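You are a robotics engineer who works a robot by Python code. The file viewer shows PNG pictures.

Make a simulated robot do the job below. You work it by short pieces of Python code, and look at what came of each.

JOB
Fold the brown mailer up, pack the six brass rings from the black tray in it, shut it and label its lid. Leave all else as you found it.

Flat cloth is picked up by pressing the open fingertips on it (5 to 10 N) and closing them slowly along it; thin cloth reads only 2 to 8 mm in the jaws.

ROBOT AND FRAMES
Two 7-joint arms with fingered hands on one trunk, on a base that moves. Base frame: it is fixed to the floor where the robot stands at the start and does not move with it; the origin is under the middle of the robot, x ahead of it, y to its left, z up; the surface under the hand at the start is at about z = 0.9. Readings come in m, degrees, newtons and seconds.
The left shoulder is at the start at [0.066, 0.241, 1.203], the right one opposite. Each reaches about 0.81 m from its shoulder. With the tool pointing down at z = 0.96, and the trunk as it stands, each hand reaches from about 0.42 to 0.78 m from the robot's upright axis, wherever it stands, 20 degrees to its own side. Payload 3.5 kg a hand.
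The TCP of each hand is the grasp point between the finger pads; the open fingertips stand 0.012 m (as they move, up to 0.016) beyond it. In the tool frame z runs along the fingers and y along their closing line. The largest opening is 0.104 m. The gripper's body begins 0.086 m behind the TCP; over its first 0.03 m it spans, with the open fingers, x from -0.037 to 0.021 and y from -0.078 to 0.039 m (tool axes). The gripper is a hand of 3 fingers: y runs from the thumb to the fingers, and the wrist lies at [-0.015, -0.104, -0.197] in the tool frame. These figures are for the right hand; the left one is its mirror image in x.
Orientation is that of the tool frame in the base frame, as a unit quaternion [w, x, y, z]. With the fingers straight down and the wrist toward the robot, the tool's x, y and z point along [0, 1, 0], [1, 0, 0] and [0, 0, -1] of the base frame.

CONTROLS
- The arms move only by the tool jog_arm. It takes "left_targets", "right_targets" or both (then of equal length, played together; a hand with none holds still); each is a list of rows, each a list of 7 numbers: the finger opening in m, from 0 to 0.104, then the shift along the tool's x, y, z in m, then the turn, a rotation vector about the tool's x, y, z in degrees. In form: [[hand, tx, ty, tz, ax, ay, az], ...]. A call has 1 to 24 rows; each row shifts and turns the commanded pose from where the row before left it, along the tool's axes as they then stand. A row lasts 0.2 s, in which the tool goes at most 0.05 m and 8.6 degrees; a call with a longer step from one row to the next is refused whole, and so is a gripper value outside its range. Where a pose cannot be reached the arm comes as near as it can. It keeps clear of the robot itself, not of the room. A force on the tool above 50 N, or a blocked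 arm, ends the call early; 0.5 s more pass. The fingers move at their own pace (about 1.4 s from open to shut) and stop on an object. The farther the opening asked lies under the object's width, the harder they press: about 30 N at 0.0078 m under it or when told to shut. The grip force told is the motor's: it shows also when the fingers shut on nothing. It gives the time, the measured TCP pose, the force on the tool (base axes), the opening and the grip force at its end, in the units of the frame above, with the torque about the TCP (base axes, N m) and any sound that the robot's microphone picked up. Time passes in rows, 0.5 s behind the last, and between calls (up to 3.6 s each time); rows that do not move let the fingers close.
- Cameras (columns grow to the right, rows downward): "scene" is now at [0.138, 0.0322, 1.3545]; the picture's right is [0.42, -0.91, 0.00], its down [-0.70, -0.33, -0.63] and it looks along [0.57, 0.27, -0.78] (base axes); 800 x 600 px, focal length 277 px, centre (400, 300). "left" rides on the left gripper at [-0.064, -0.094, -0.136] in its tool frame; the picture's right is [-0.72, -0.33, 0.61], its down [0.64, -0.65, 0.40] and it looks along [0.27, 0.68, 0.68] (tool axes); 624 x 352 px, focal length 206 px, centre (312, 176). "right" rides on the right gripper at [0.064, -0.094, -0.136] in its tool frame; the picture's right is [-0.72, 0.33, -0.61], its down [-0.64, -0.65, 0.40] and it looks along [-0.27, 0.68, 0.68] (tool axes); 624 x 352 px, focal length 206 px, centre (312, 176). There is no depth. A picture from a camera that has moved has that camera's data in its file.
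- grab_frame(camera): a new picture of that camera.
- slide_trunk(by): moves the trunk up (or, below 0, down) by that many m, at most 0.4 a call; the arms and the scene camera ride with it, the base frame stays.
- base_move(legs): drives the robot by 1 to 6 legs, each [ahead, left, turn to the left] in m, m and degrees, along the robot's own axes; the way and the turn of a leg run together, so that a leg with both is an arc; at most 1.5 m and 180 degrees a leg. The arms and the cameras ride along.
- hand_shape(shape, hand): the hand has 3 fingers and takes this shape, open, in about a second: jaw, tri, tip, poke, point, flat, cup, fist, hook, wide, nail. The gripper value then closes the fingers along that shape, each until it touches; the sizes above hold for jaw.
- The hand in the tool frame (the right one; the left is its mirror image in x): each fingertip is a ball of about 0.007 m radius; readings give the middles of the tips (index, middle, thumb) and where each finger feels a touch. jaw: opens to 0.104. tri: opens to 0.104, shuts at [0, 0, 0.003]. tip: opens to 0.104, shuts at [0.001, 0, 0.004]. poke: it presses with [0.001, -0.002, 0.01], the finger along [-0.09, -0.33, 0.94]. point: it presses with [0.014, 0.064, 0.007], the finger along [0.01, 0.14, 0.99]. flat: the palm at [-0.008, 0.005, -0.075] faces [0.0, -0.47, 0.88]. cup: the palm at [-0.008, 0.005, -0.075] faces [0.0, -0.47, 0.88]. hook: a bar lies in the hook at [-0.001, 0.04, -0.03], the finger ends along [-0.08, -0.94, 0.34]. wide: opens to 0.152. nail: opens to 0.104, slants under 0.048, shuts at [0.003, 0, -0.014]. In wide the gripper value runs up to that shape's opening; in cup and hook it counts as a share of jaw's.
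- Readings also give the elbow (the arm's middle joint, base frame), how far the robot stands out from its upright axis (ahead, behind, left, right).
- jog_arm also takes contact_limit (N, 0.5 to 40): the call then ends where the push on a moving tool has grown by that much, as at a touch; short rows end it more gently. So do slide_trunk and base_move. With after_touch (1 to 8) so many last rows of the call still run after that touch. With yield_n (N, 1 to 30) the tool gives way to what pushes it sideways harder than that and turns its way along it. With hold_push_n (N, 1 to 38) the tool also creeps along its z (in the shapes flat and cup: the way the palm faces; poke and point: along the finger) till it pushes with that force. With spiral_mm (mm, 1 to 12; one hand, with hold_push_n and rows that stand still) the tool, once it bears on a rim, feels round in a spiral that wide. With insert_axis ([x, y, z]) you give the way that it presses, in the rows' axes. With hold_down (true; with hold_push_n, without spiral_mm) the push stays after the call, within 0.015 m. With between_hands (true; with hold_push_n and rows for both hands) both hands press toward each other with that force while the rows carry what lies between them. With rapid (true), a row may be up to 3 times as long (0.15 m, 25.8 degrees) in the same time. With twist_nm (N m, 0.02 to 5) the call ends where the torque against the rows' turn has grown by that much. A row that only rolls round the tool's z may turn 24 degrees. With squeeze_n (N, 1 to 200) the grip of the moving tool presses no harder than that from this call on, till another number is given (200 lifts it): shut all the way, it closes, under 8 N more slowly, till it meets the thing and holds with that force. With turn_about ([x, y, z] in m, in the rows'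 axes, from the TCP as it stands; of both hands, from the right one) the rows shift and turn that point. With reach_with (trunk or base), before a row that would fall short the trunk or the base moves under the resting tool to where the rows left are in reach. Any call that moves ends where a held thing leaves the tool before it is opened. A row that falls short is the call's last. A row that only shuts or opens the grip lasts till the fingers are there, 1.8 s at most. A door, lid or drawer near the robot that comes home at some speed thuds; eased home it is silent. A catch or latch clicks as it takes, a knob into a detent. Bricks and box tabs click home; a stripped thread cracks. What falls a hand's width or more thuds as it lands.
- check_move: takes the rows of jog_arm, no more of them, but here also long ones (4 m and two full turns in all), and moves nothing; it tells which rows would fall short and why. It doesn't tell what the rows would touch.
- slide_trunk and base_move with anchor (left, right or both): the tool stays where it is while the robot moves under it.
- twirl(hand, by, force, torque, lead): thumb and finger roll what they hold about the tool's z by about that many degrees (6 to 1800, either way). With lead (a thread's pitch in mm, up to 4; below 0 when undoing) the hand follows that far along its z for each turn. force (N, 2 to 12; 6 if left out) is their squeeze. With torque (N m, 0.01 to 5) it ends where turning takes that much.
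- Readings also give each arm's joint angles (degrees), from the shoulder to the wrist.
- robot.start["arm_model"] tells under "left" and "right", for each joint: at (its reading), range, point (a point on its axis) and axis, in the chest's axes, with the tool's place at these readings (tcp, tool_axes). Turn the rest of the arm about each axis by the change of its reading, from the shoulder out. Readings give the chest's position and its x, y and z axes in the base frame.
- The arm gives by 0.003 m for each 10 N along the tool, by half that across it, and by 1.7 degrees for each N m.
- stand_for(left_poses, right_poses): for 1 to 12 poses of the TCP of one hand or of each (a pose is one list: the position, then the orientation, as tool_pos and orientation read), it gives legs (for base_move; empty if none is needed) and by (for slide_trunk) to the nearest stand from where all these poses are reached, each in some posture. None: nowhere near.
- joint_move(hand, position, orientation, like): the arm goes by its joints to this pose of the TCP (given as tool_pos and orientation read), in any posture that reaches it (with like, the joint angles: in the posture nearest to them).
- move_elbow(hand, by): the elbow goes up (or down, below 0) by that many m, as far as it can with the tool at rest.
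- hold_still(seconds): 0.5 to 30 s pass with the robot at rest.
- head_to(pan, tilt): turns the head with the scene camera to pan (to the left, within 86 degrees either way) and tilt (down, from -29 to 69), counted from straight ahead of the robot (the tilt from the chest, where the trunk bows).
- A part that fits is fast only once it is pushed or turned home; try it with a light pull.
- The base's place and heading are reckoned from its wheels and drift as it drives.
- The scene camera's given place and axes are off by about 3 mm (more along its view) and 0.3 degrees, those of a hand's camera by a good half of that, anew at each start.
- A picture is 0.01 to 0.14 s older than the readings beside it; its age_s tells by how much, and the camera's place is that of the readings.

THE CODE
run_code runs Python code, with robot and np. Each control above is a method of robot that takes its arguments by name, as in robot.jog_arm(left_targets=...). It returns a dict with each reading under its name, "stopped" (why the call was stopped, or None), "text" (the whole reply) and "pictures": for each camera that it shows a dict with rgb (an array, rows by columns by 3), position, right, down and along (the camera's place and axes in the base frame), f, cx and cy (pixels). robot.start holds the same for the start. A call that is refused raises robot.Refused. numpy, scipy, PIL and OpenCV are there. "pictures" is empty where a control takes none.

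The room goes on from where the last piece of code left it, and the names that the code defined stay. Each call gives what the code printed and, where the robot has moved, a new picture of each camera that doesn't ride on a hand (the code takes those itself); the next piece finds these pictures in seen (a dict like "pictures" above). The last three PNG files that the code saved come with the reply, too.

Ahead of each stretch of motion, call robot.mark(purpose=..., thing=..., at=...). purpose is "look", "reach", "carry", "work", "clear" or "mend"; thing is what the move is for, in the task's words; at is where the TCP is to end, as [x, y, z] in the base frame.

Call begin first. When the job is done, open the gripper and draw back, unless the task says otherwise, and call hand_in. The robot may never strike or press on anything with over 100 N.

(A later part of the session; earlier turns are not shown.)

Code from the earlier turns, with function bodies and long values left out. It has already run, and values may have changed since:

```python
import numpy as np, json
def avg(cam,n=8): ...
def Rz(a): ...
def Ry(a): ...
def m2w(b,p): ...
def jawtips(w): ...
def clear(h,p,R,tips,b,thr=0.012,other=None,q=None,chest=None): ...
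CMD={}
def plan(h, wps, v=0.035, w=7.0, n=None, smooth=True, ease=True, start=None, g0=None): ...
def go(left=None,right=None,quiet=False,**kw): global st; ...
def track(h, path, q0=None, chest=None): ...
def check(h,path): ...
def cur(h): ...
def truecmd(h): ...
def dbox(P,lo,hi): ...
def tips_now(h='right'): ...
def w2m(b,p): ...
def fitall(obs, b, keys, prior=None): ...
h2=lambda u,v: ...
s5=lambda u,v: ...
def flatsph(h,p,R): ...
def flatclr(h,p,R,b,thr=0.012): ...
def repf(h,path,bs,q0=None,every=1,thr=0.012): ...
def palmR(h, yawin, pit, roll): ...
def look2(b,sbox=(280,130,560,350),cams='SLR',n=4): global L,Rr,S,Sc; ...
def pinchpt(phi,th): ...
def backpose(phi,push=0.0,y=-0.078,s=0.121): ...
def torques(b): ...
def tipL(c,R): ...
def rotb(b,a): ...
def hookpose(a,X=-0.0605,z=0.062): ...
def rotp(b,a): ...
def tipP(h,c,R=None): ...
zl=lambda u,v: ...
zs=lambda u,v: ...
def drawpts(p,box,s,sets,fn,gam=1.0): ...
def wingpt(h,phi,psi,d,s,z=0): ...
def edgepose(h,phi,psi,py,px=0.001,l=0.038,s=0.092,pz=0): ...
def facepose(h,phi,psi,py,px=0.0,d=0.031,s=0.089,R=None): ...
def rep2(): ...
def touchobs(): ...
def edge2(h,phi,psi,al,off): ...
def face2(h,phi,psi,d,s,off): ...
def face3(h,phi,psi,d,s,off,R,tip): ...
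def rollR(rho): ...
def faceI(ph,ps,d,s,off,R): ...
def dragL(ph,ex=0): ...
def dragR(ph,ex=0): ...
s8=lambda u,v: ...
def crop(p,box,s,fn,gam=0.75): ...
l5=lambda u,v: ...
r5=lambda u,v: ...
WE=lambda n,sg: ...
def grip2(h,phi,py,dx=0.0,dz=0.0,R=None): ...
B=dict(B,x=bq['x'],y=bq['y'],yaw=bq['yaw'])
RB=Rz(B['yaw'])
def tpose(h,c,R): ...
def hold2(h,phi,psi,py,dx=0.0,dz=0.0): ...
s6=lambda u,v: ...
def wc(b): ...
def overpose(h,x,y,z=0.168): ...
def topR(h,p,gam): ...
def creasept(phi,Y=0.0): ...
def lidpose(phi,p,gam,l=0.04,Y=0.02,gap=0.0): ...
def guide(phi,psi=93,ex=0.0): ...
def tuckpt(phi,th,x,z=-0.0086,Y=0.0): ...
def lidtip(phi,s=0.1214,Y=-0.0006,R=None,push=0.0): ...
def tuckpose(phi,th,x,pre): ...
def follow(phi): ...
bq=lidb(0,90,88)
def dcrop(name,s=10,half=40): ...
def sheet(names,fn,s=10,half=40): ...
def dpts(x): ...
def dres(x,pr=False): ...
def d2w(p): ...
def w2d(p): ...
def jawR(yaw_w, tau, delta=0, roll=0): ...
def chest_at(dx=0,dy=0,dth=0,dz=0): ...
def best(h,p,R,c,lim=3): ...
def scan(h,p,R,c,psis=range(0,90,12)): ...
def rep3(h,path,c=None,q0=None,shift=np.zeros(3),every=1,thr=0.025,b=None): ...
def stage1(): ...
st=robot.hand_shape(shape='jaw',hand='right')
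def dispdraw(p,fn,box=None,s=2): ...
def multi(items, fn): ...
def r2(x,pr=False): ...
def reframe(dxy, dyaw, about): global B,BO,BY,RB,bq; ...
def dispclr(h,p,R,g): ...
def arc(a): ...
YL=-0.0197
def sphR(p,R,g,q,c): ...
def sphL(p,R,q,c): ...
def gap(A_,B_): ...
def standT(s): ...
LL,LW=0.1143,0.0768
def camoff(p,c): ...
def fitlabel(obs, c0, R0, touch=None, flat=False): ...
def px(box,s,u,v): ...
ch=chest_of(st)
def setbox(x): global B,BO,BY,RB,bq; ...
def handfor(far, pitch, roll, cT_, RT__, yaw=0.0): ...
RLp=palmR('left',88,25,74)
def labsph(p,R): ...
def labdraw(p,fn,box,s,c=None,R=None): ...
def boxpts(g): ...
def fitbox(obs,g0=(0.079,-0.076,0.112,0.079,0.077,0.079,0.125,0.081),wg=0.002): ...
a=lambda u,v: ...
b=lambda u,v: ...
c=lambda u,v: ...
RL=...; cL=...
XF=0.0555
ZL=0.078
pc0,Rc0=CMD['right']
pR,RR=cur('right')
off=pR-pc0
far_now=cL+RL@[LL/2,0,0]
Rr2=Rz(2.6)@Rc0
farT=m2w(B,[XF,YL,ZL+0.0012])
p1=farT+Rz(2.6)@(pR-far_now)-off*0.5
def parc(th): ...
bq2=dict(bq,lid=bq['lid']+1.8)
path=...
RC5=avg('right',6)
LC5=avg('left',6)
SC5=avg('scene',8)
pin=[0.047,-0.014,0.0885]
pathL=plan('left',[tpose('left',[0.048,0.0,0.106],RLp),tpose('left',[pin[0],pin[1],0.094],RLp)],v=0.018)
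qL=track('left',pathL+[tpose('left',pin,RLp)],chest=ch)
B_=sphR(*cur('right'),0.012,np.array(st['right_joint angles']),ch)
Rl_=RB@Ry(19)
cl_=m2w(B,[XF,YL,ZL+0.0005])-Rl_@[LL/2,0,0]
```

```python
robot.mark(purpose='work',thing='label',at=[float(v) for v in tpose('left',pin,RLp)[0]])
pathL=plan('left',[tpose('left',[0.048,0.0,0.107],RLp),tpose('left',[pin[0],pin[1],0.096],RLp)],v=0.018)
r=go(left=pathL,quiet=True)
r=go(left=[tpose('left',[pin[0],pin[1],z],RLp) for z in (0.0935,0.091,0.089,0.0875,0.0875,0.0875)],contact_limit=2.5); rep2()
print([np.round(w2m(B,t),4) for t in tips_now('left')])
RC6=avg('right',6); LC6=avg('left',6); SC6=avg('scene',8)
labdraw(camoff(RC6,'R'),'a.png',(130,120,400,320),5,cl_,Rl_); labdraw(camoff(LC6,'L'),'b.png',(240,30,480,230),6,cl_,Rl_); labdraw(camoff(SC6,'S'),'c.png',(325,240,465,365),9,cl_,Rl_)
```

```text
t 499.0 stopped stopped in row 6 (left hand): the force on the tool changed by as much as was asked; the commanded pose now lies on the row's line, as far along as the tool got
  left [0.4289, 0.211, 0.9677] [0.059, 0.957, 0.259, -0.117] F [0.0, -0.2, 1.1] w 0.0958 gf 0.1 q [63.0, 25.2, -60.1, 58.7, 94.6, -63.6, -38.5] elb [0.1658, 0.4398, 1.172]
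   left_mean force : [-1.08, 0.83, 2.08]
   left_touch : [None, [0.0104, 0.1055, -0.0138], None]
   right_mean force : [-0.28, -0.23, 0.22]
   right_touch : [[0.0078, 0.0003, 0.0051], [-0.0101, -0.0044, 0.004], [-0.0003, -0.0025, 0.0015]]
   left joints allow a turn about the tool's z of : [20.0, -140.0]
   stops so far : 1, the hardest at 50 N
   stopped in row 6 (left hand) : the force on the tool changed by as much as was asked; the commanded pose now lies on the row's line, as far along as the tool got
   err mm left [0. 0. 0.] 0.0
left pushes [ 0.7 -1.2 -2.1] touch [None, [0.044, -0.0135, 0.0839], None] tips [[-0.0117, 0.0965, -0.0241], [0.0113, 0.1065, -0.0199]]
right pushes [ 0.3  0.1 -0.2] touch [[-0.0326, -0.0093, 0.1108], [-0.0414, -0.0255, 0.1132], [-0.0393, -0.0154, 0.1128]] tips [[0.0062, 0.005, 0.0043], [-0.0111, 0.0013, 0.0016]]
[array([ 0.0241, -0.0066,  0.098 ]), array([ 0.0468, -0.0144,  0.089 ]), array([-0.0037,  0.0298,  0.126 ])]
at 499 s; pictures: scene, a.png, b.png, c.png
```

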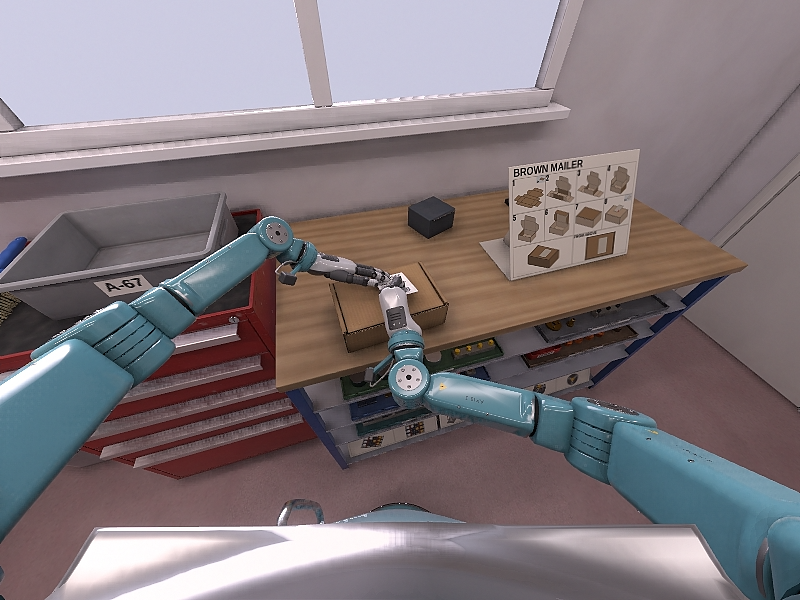

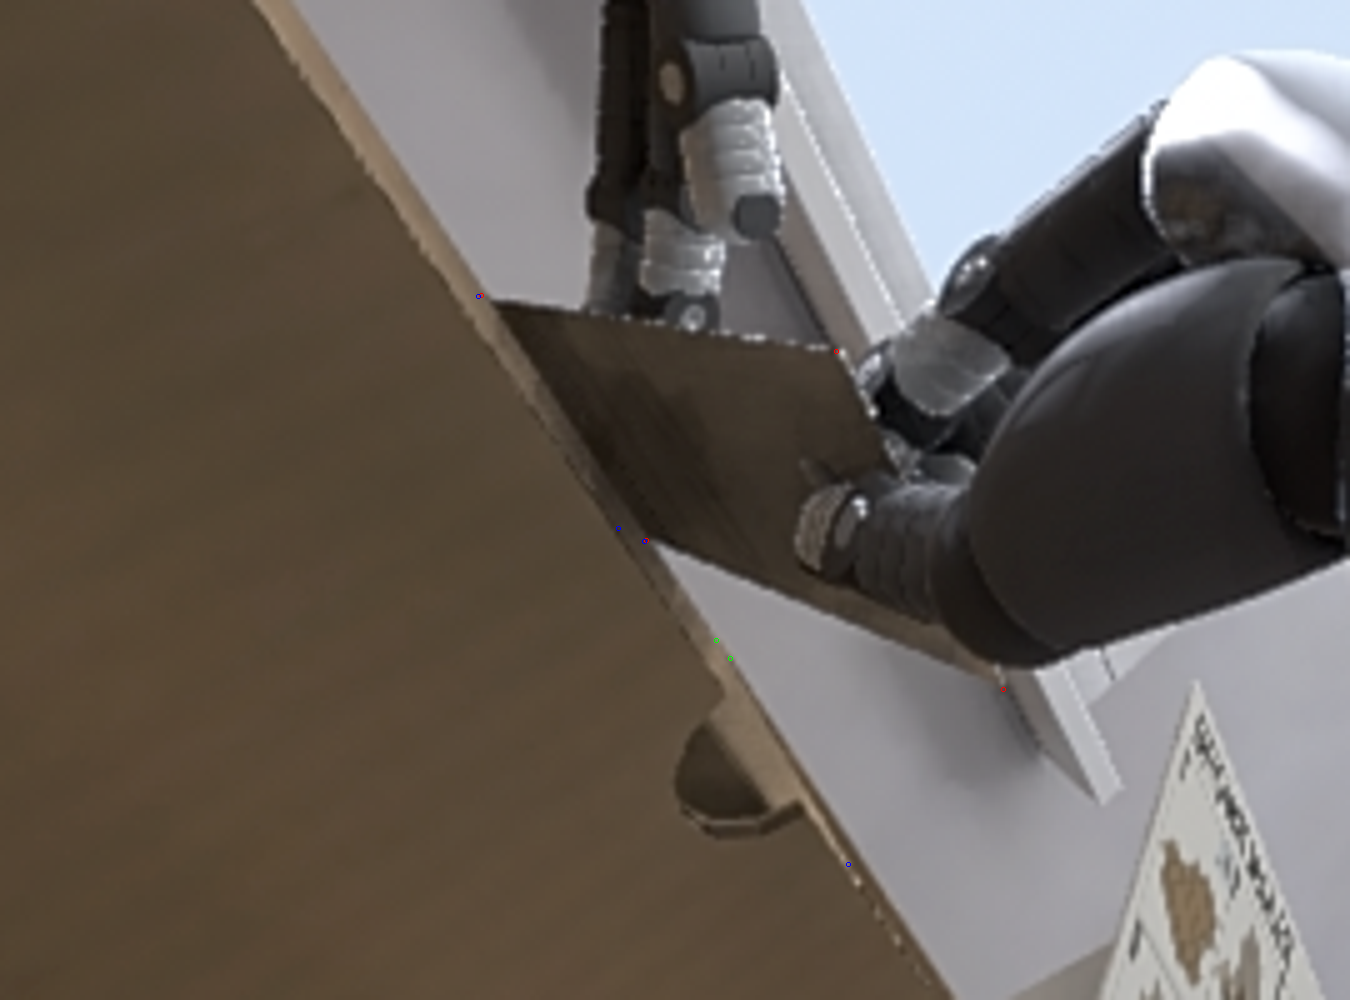

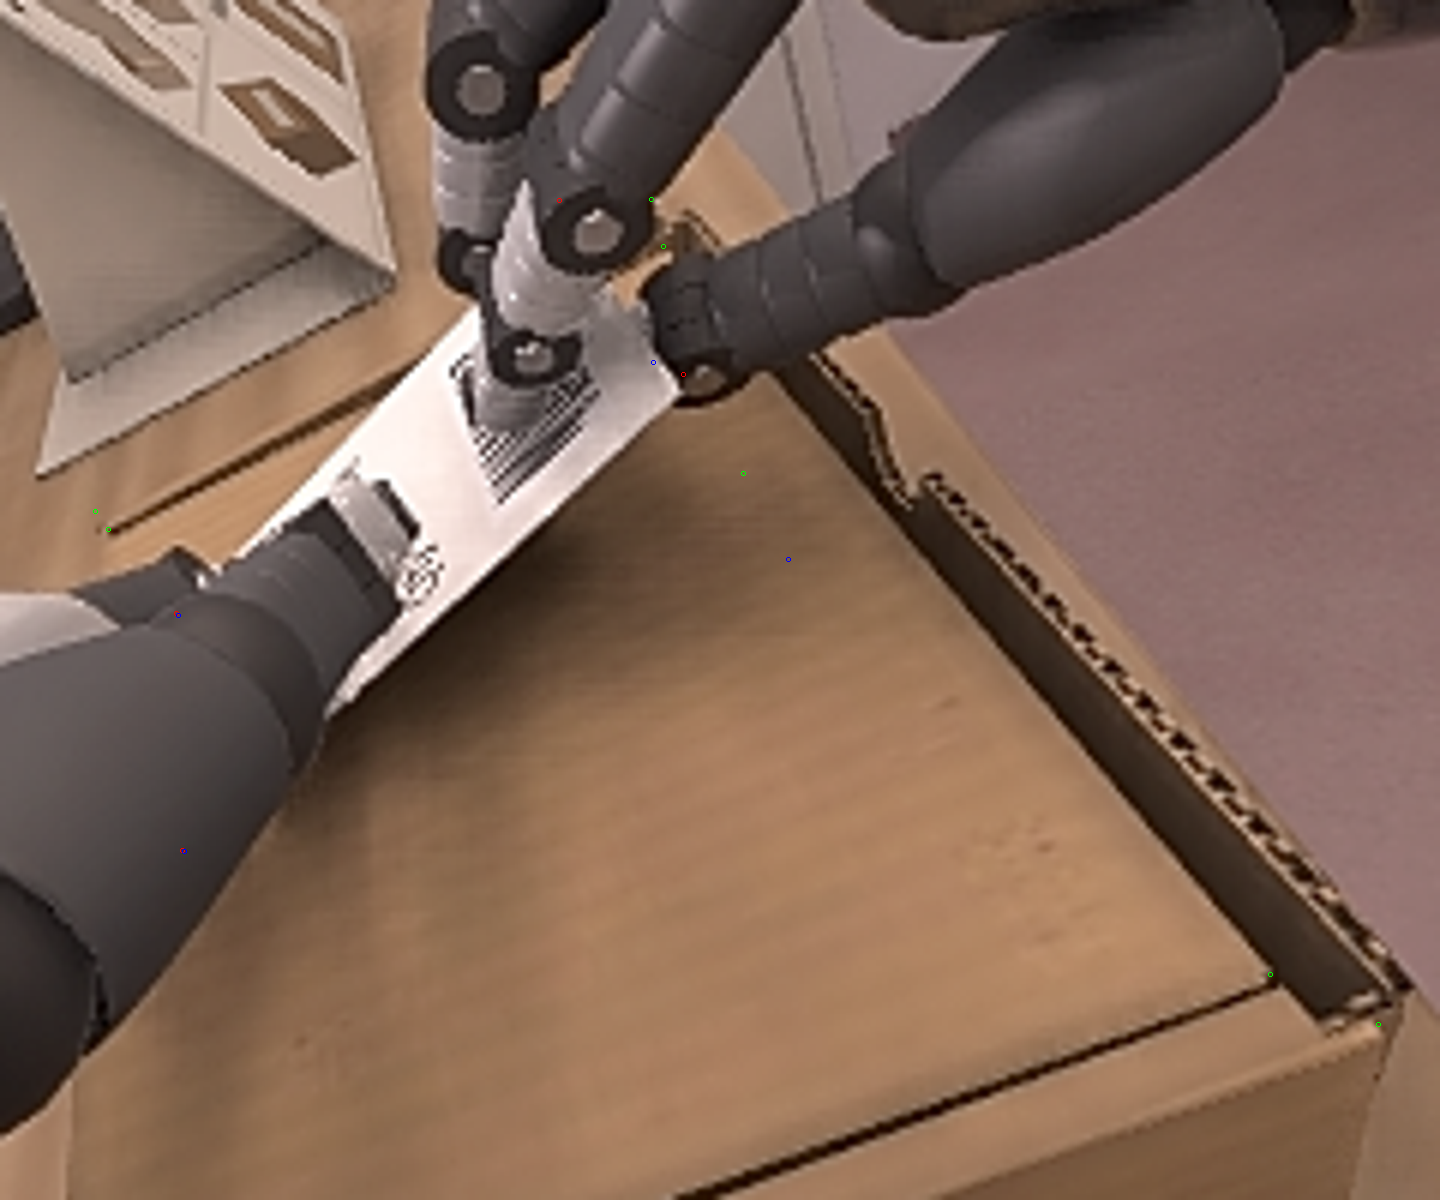

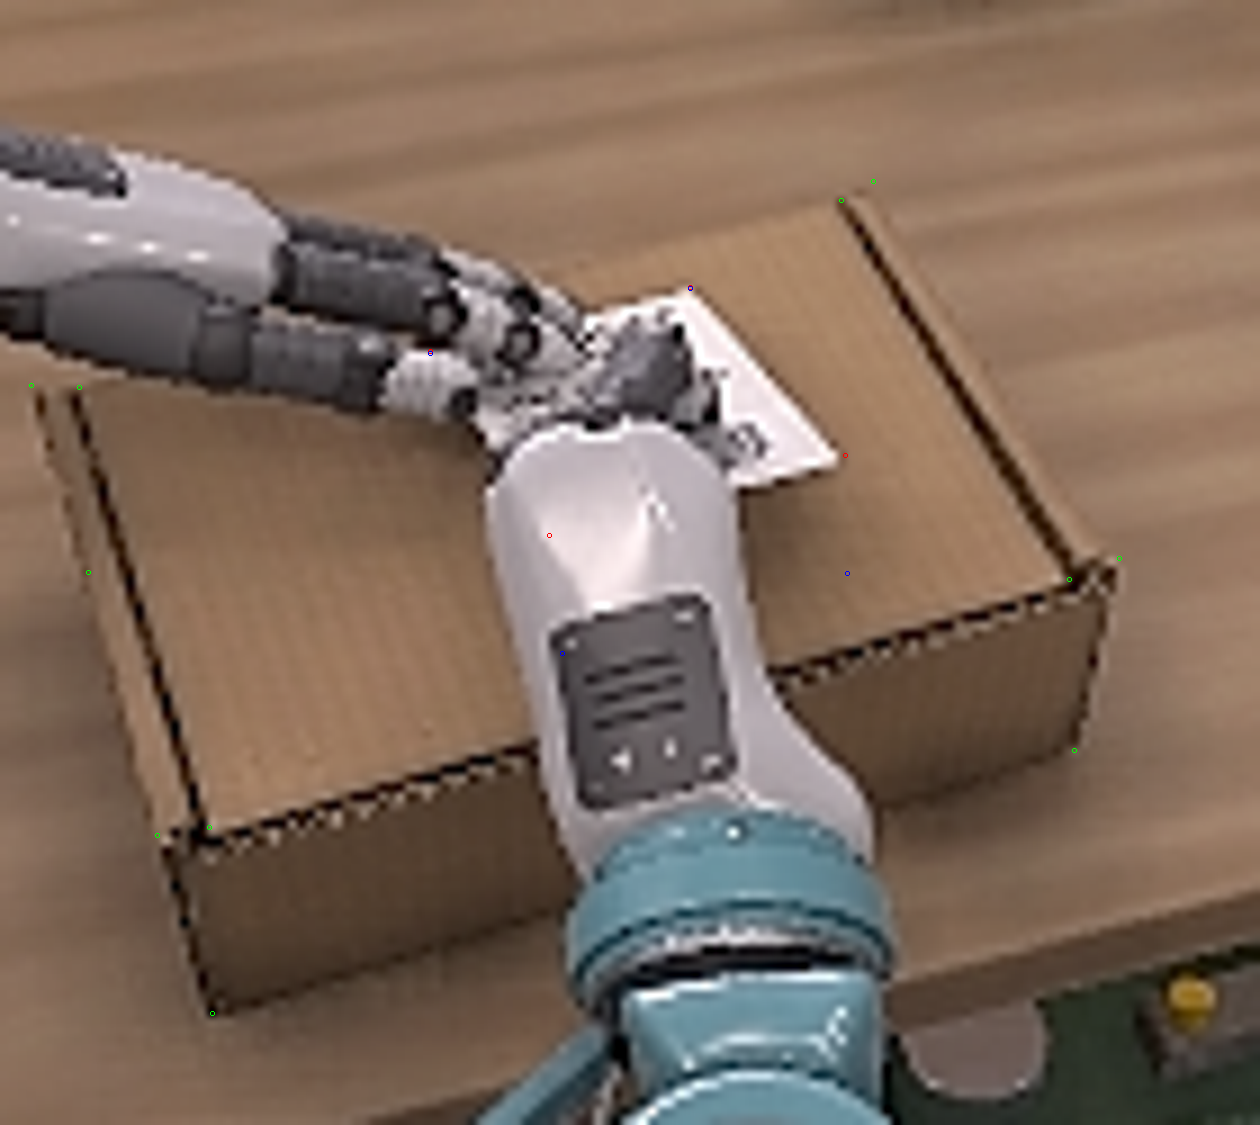

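```python
pr0,Rr0=CMD['right']; pl0,Rl0=CMD['left']
seq=[(0.000,0.001,0.008,-0.0003),(0.002,0.002,0.015,-0.001),(0.008,0.002,0.016,-0.0015),(0.015,0.002,0.016,-0.002),(0.022,0.002,0.016,-0.003),(0.030,0.003,0.016,-0.004),(0.038,0.005,0.016,-0.0045),(0.044,0.007,0.016,-0.0045),(0.044,0.007,0.016,-0.0045),(0.044,0.007,0.016,-0.0045)]
pathR=[(pr0+RB@[-d,0,z],Rr0,g) for d,z,g,_ in seq]; pathL=[(pl0+[0,0,z],Rl0,0.104) for *_,z in seq]
for x in pathR[1:8:2]: print(clear('right',*x[:2],jawtips(x[2]),bq2,0.02,None,np.array(st['right_joint angles']),ch))
check('right',pathR)
robot.mark(purpose='clear',thing='label',at=[float(v) for v in pathR[-1][0]])
r=go(left=pathL,right=pathR); rep2()
print([np.round(w2m(B,t),4) for t in tips_now('left')])
RC7=avg('right',6); LC7=avg('left',6); SC7=avg('scene',8)
Rf_=RB@Ry(-2); cf_=m2w(B,[XF,YL,ZL+0.0005])-Rf_@[LL/2,0,0]
labdraw(camoff(RC7,'R'),'a.png',(130,120,400,320),5,cf_,Rf_); labdraw(camoff(LC7,'L'),'b.png',(240,30,480,230),6,cf_,Rf_); labdraw(camoff(SC7,'S'),'c.png',(325,240,465,365),9,cf_,Rf_)
```

```text
['thumb-front:9', 'thumb-lid:8', 'thumb-tuck:8']
['thumb-front:4', 'thumb-lid:10', 'thumb-tuck:10']
['thumb-front:10', 'thumb-lid:18', 'thumb-tuck:18']
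['thumb-front:20']
check right every row is in reach
right fingertips at the last pose, as now bent (base frame): [[0.381, 0.089, 1.022], [0.378, 0.072, 1.026], [0.374, 0.079, 1.014]]
t 502.3 stopped None
  left [0.4306, 0.211, 0.9626] [0.06, 0.957, 0.258, -0.116] F [-0.5, 1.2, 3.1] w 0.0958 gf 0.0 q [62.6, 24.8, -59.9, 57.8, 94.7, -63.3, -39.4] elb [0.1655, 0.4383, 1.1737]
  right [0.3752, 0.0816, 1.023] [0.441, 0.531, 0.675, 0.259] F [-0.6, 0.4, 0.2] w 0.0149 gf 0.0 q [34.6, 17.4, -78.8, 102.1, -62.6, -74.1, 71.7] elb [0.0861, -0.2106, 1.0522]
   left_mean force : [-0.49, 0.42, 2.23]
   left_touch : [None, [0.0115, 0.1069, -0.0151], None]
   right_mean force : [-0.3, 0.1, 0.04]
   left joints allow a turn about the tool's z of : [20.0, -140.0]
   right joints allow a turn about the tool's z of : [60.0, -270.0]
   stops so far : 1, the hardest at 50 N
   err mm left [ 1.7  0.  -0.6] 0.2
   err mm right [0.4 0.4 3. ] 0.2
left pushes [ 0.3 -0.6 -2.2] touch [None, [0.047, -0.0152, 0.0802], None] tips [[-0.0117, 0.0965, -0.0241], [0.0093, 0.1064, -0.0201]]
right pushes [ 0.2 -0.2 -0. ] touch [] tips [[0.0057, 0.015, 0.0041], [-0.0107, 0.0148, 0.0034]]
[array([ 0.0241, -0.0066,  0.093 ]), array([ 0.0468, -0.0144,  0.085 ]), array([-0.0037,  0.0298,  0.121 ])]
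at 502 s; pictures: scene, a.png, b.png, c.png
```

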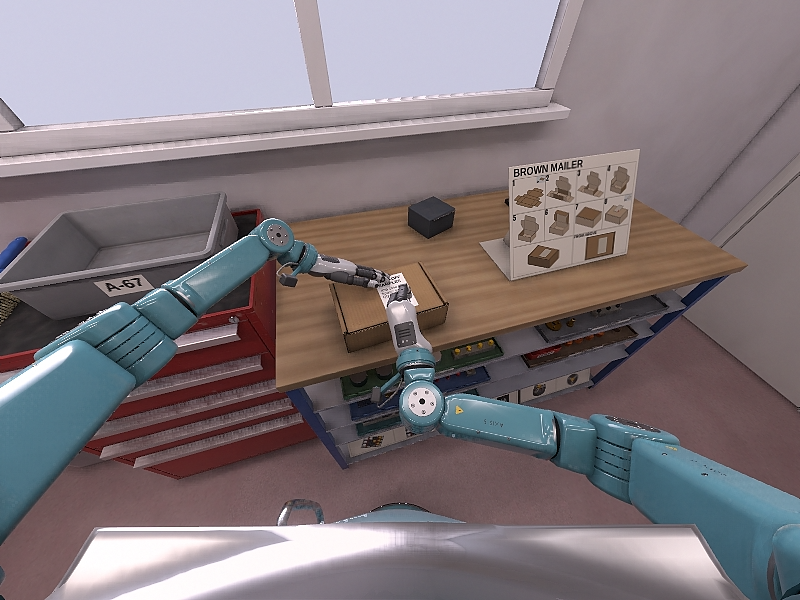

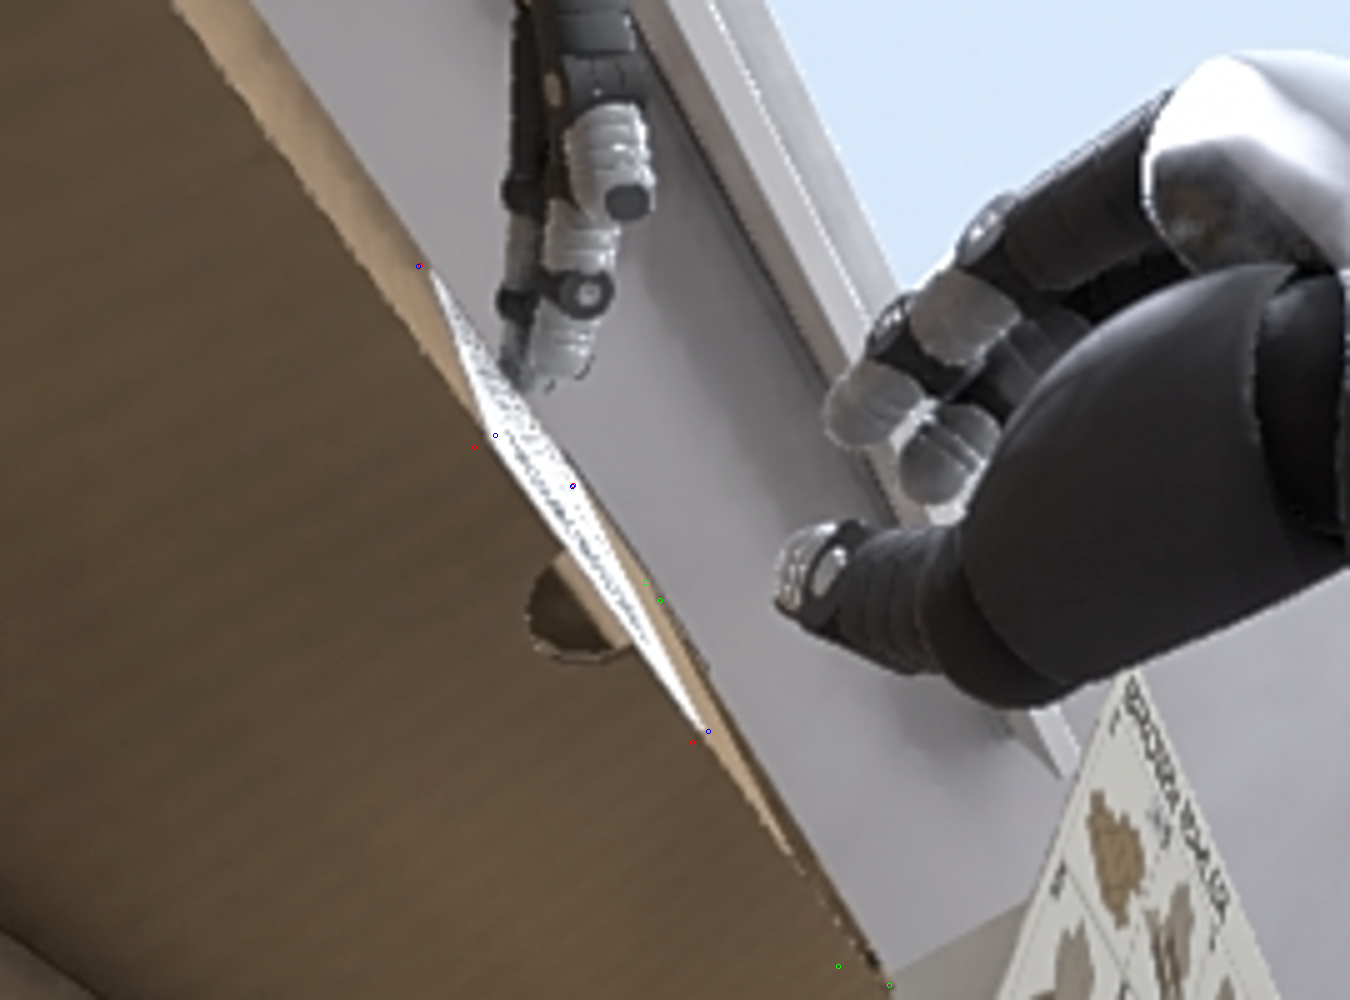

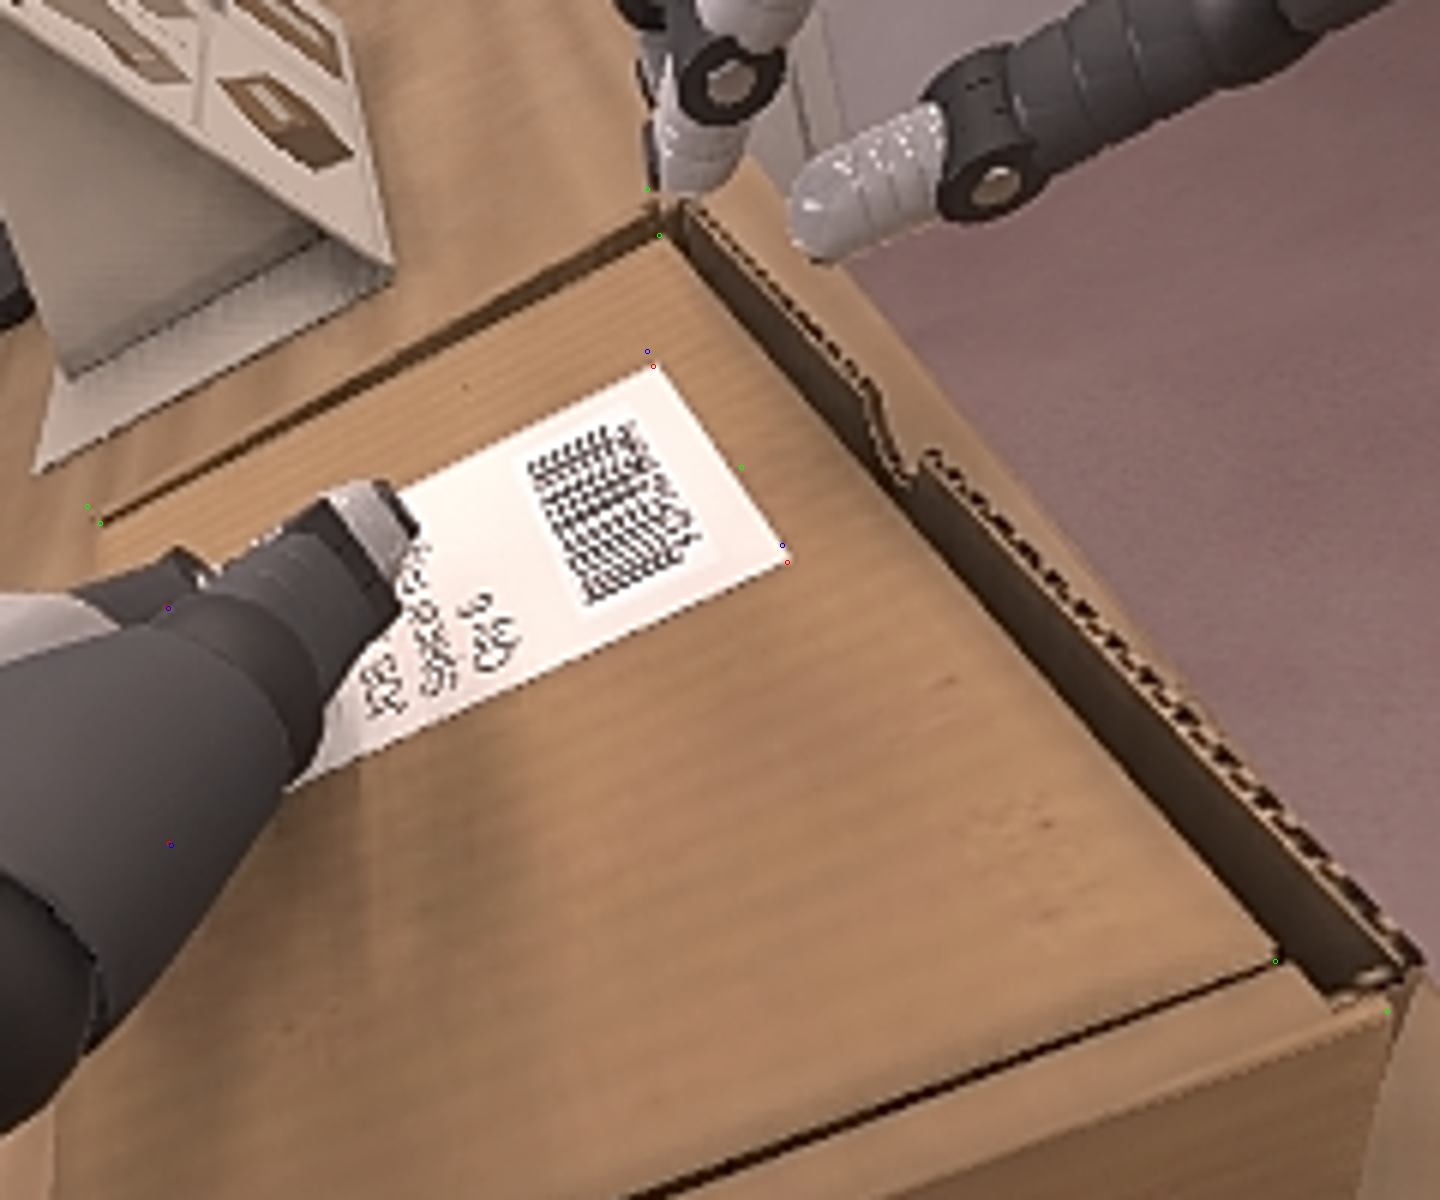

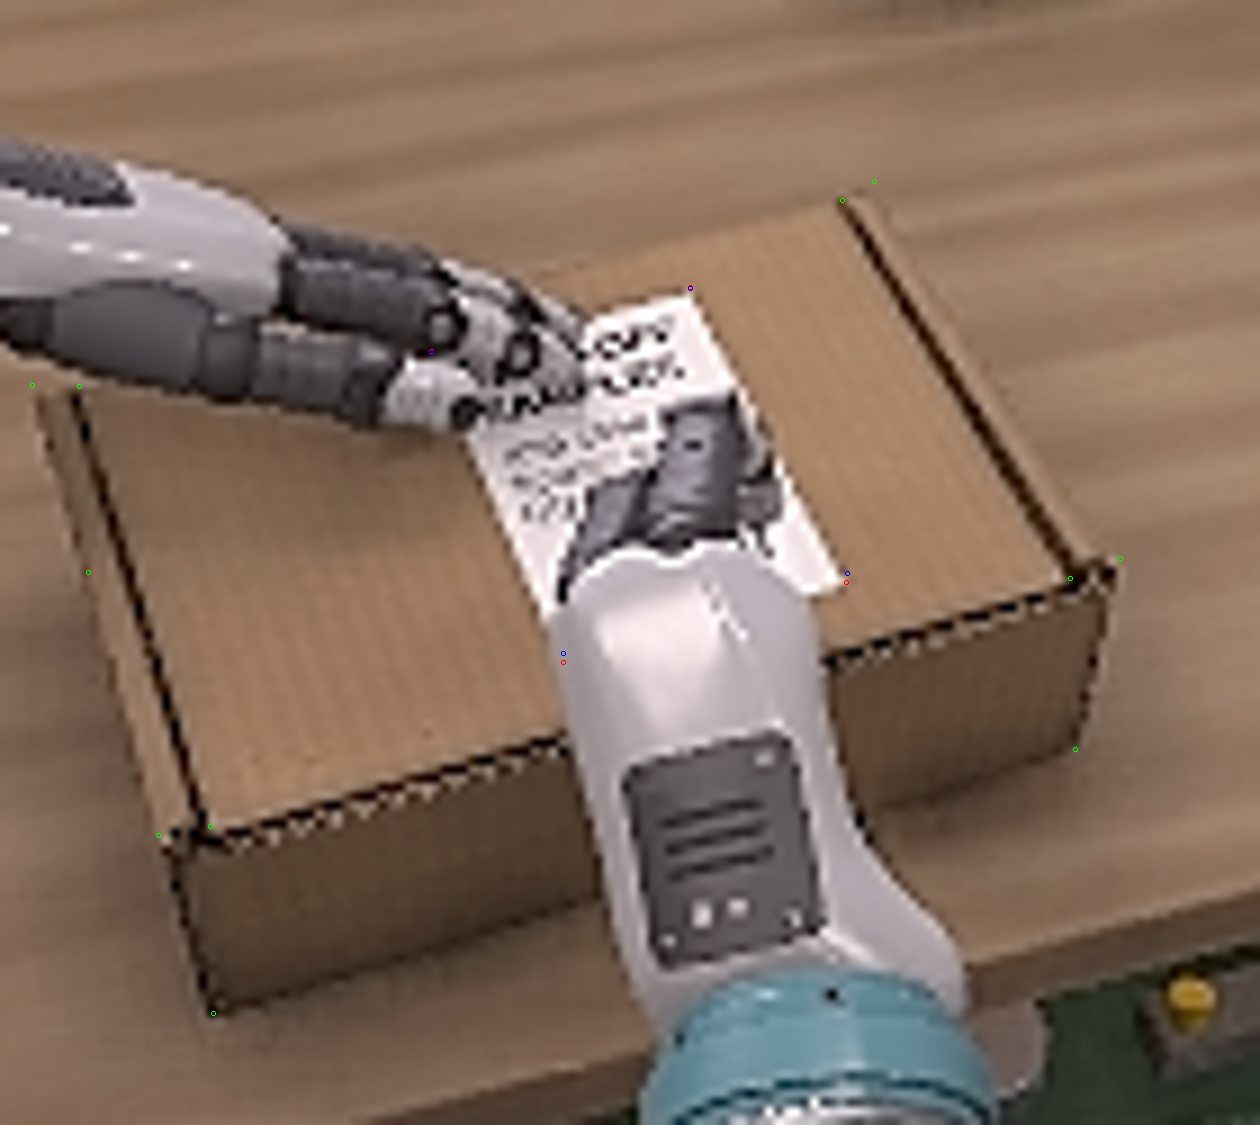

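```python
print(truecmd('right'),truecmd('left'))
pr0,Rr0=CMD['right']; print(np.round(w2m(B,pr0),3))
Rend=Rz(12)@Rr0
pathR=plan('right',[(m2w(B,[-0.105,-0.07,0.165]),Rz(4)@Rr0,0.035),(m2w(B,[-0.125,-0.21,0.20]),Rend,0.104)],v=0.03)
N=len(pathR)
mid=[-0.012,YL]
pathL=plan('left',[tpose('left',[0.044,-0.015,0.094],RLp),tpose('left',[0.015,-0.018,0.098],RLp),tpose('left',[mid[0],mid[1],0.091],RLp)],n=N)
qR_=rep3('right',pathR,b=bq2); qL=track('left',pathL,chest=ch)
print([gap(sphL(*a[:2],ql,ch),sphR(*b,qr,ch))[0] for a,b,ql,qr in zip(pathL,pathR,qL,qR_)])
check('right',pathR); check('left',pathL)
```

```text
[-0.00021552  0.0007323  -0.00166999] [-0.00062401  0.00027227 -0.00062412]
[-0.083 -0.013  0.121]
0 [ 0.036 -0.322  1.032] [34, 20, -78, 106, -62, -73, 70] 38 {'bench': 0.098, 'chest': 0.299} []
1 [ 0.03  -0.343  1.05 ] [35, 26, -76, 112, -59, -71, 69] 31 {'bench': 0.113, 'chest': 0.325} []
2 [ 0.023 -0.365  1.063] [35, 31, -74, 117, -56, -69, 69] 26 {'bench': 0.126, 'card': 0.333} []
3 [ 0.017 -0.389  1.073] [34, 37, -72, 121, -55, -65, 69] 22 {'bench': 0.133, 'card': 0.321} []
4 [ 0.013 -0.414  1.082] [36, 43, -71, 124, -52, -62, 72] 20 {'bench': 0.141, 'card': 0.305} []
5 [ 0.011 -0.44   1.09 ] [38, 49, -71, 125, -51, -58, 77] 18 {'bench': 0.145, 'card': 0.289} []
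6 [ 0.01  -0.468  1.096] [40, 55, -71, 125, -51, -54, 83] 18 {'bench': 0.146, 'card': 0.271} []
7 [ 0.01  -0.497  1.099] [42, 61, -72, 124, -53, -49, 90] 20 {'bench': 0.145, 'card': 0.253} []
8 [ 0.011 -0.51   1.1  ] [44, 63, -74, 122, -54, -47, 95] 21 {'bench': 0.143, 'card': 0.245} []
[0.065, 0.084, 0.104, 0.123, 0.145, 0.168, 0.19, 0.213, 0.224]
check right every row is in reach
right fingertips at the last pose, as now bent (base frame): [[0.415, -0.105, 1.108], [0.419, -0.121, 1.114], [0.403, -0.123, 1.085]]
check left every row is in reach
left fingertips at the last pose, as now bent (base frame): [[0.421, 0.101, 0.999], [0.444, 0.101, 0.99], [0.382, 0.124, 1.027]]
at 502 s; pictures: scene
```

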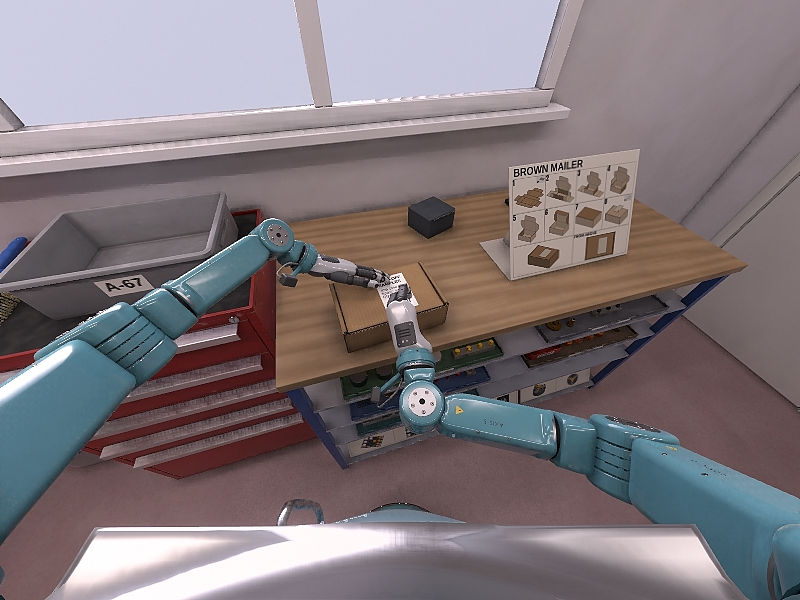

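```python
robot.mark(purpose='work',thing='label',at=[float(v) for v in tpose('left',[*mid,0.085],RLp)[0]])
r=go(left=pathL,right=pathR,quiet=True); print(r['stopped'])
SC8a=avg('scene',6); LC8a=avg('left',4)
r=go(left=[tpose('left',[*mid,z],RLp) for z in (0.087,0.084,0.0815,0.079,0.077,0.075,0.075,0.075,0.075)],contact_limit=10); rep2()
print([np.round(w2m(B,t),4) for t in tips_now('left')])
RC8=avg('right',6); LC8=avg('left',6); SC8=avg('scene',8)
labdraw(camoff(LC8,'L'),'b.png',(200,30,480,270),5,cf_,Rf_); labdraw(camoff(SC8,'S'),'c.png',(325,240,465,365),9,cf_,Rf_); crop(RC8,(0,0,624,352),2,'a.png')
```

```text
None
t 507.7 stopped None
  left [0.3765, 0.1842, 0.9595] [0.06, 0.958, 0.259, -0.111] F [-0.4, 0.2, 7.8] w 0.0958 gf 0.0 q [57.0, 31.5, -62.0, 78.7, 87.9, -57.9, -25.0] elb [0.1367, 0.4692, 1.1554]
   left_mean force : [-1.57, 1.37, 7.02]
   left_touch : [None, [0.0118, 0.1077, -0.0172], None]
   right_mean force : [0.06, -0.02, -0.31]
   left joints allow a turn about the tool's z of : [50.0, -160.0]
   stops so far : 1, the hardest at 50 N
   err mm left [-0.1 -0.9  5.9] 1.2
left pushes [ 1.  -1.8 -7. ] touch [None, [-0.0122, -0.0212, 0.0795], None] tips [[-0.0117, 0.0965, -0.0241], [0.01, 0.1071, -0.0221]]
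right pushes [-0.   0.   0.3] touch [] tips [[0.0062, 0.0575, 0.003], [-0.0108, 0.0588, 0.0045]]
[array([-0.0348, -0.0118,  0.083 ]), array([-0.012 , -0.0195,  0.076 ]), array([-0.0619,  0.0233,  0.111 ])]
at 508 s; pictures: scene, b.png, c.png, a.png
```

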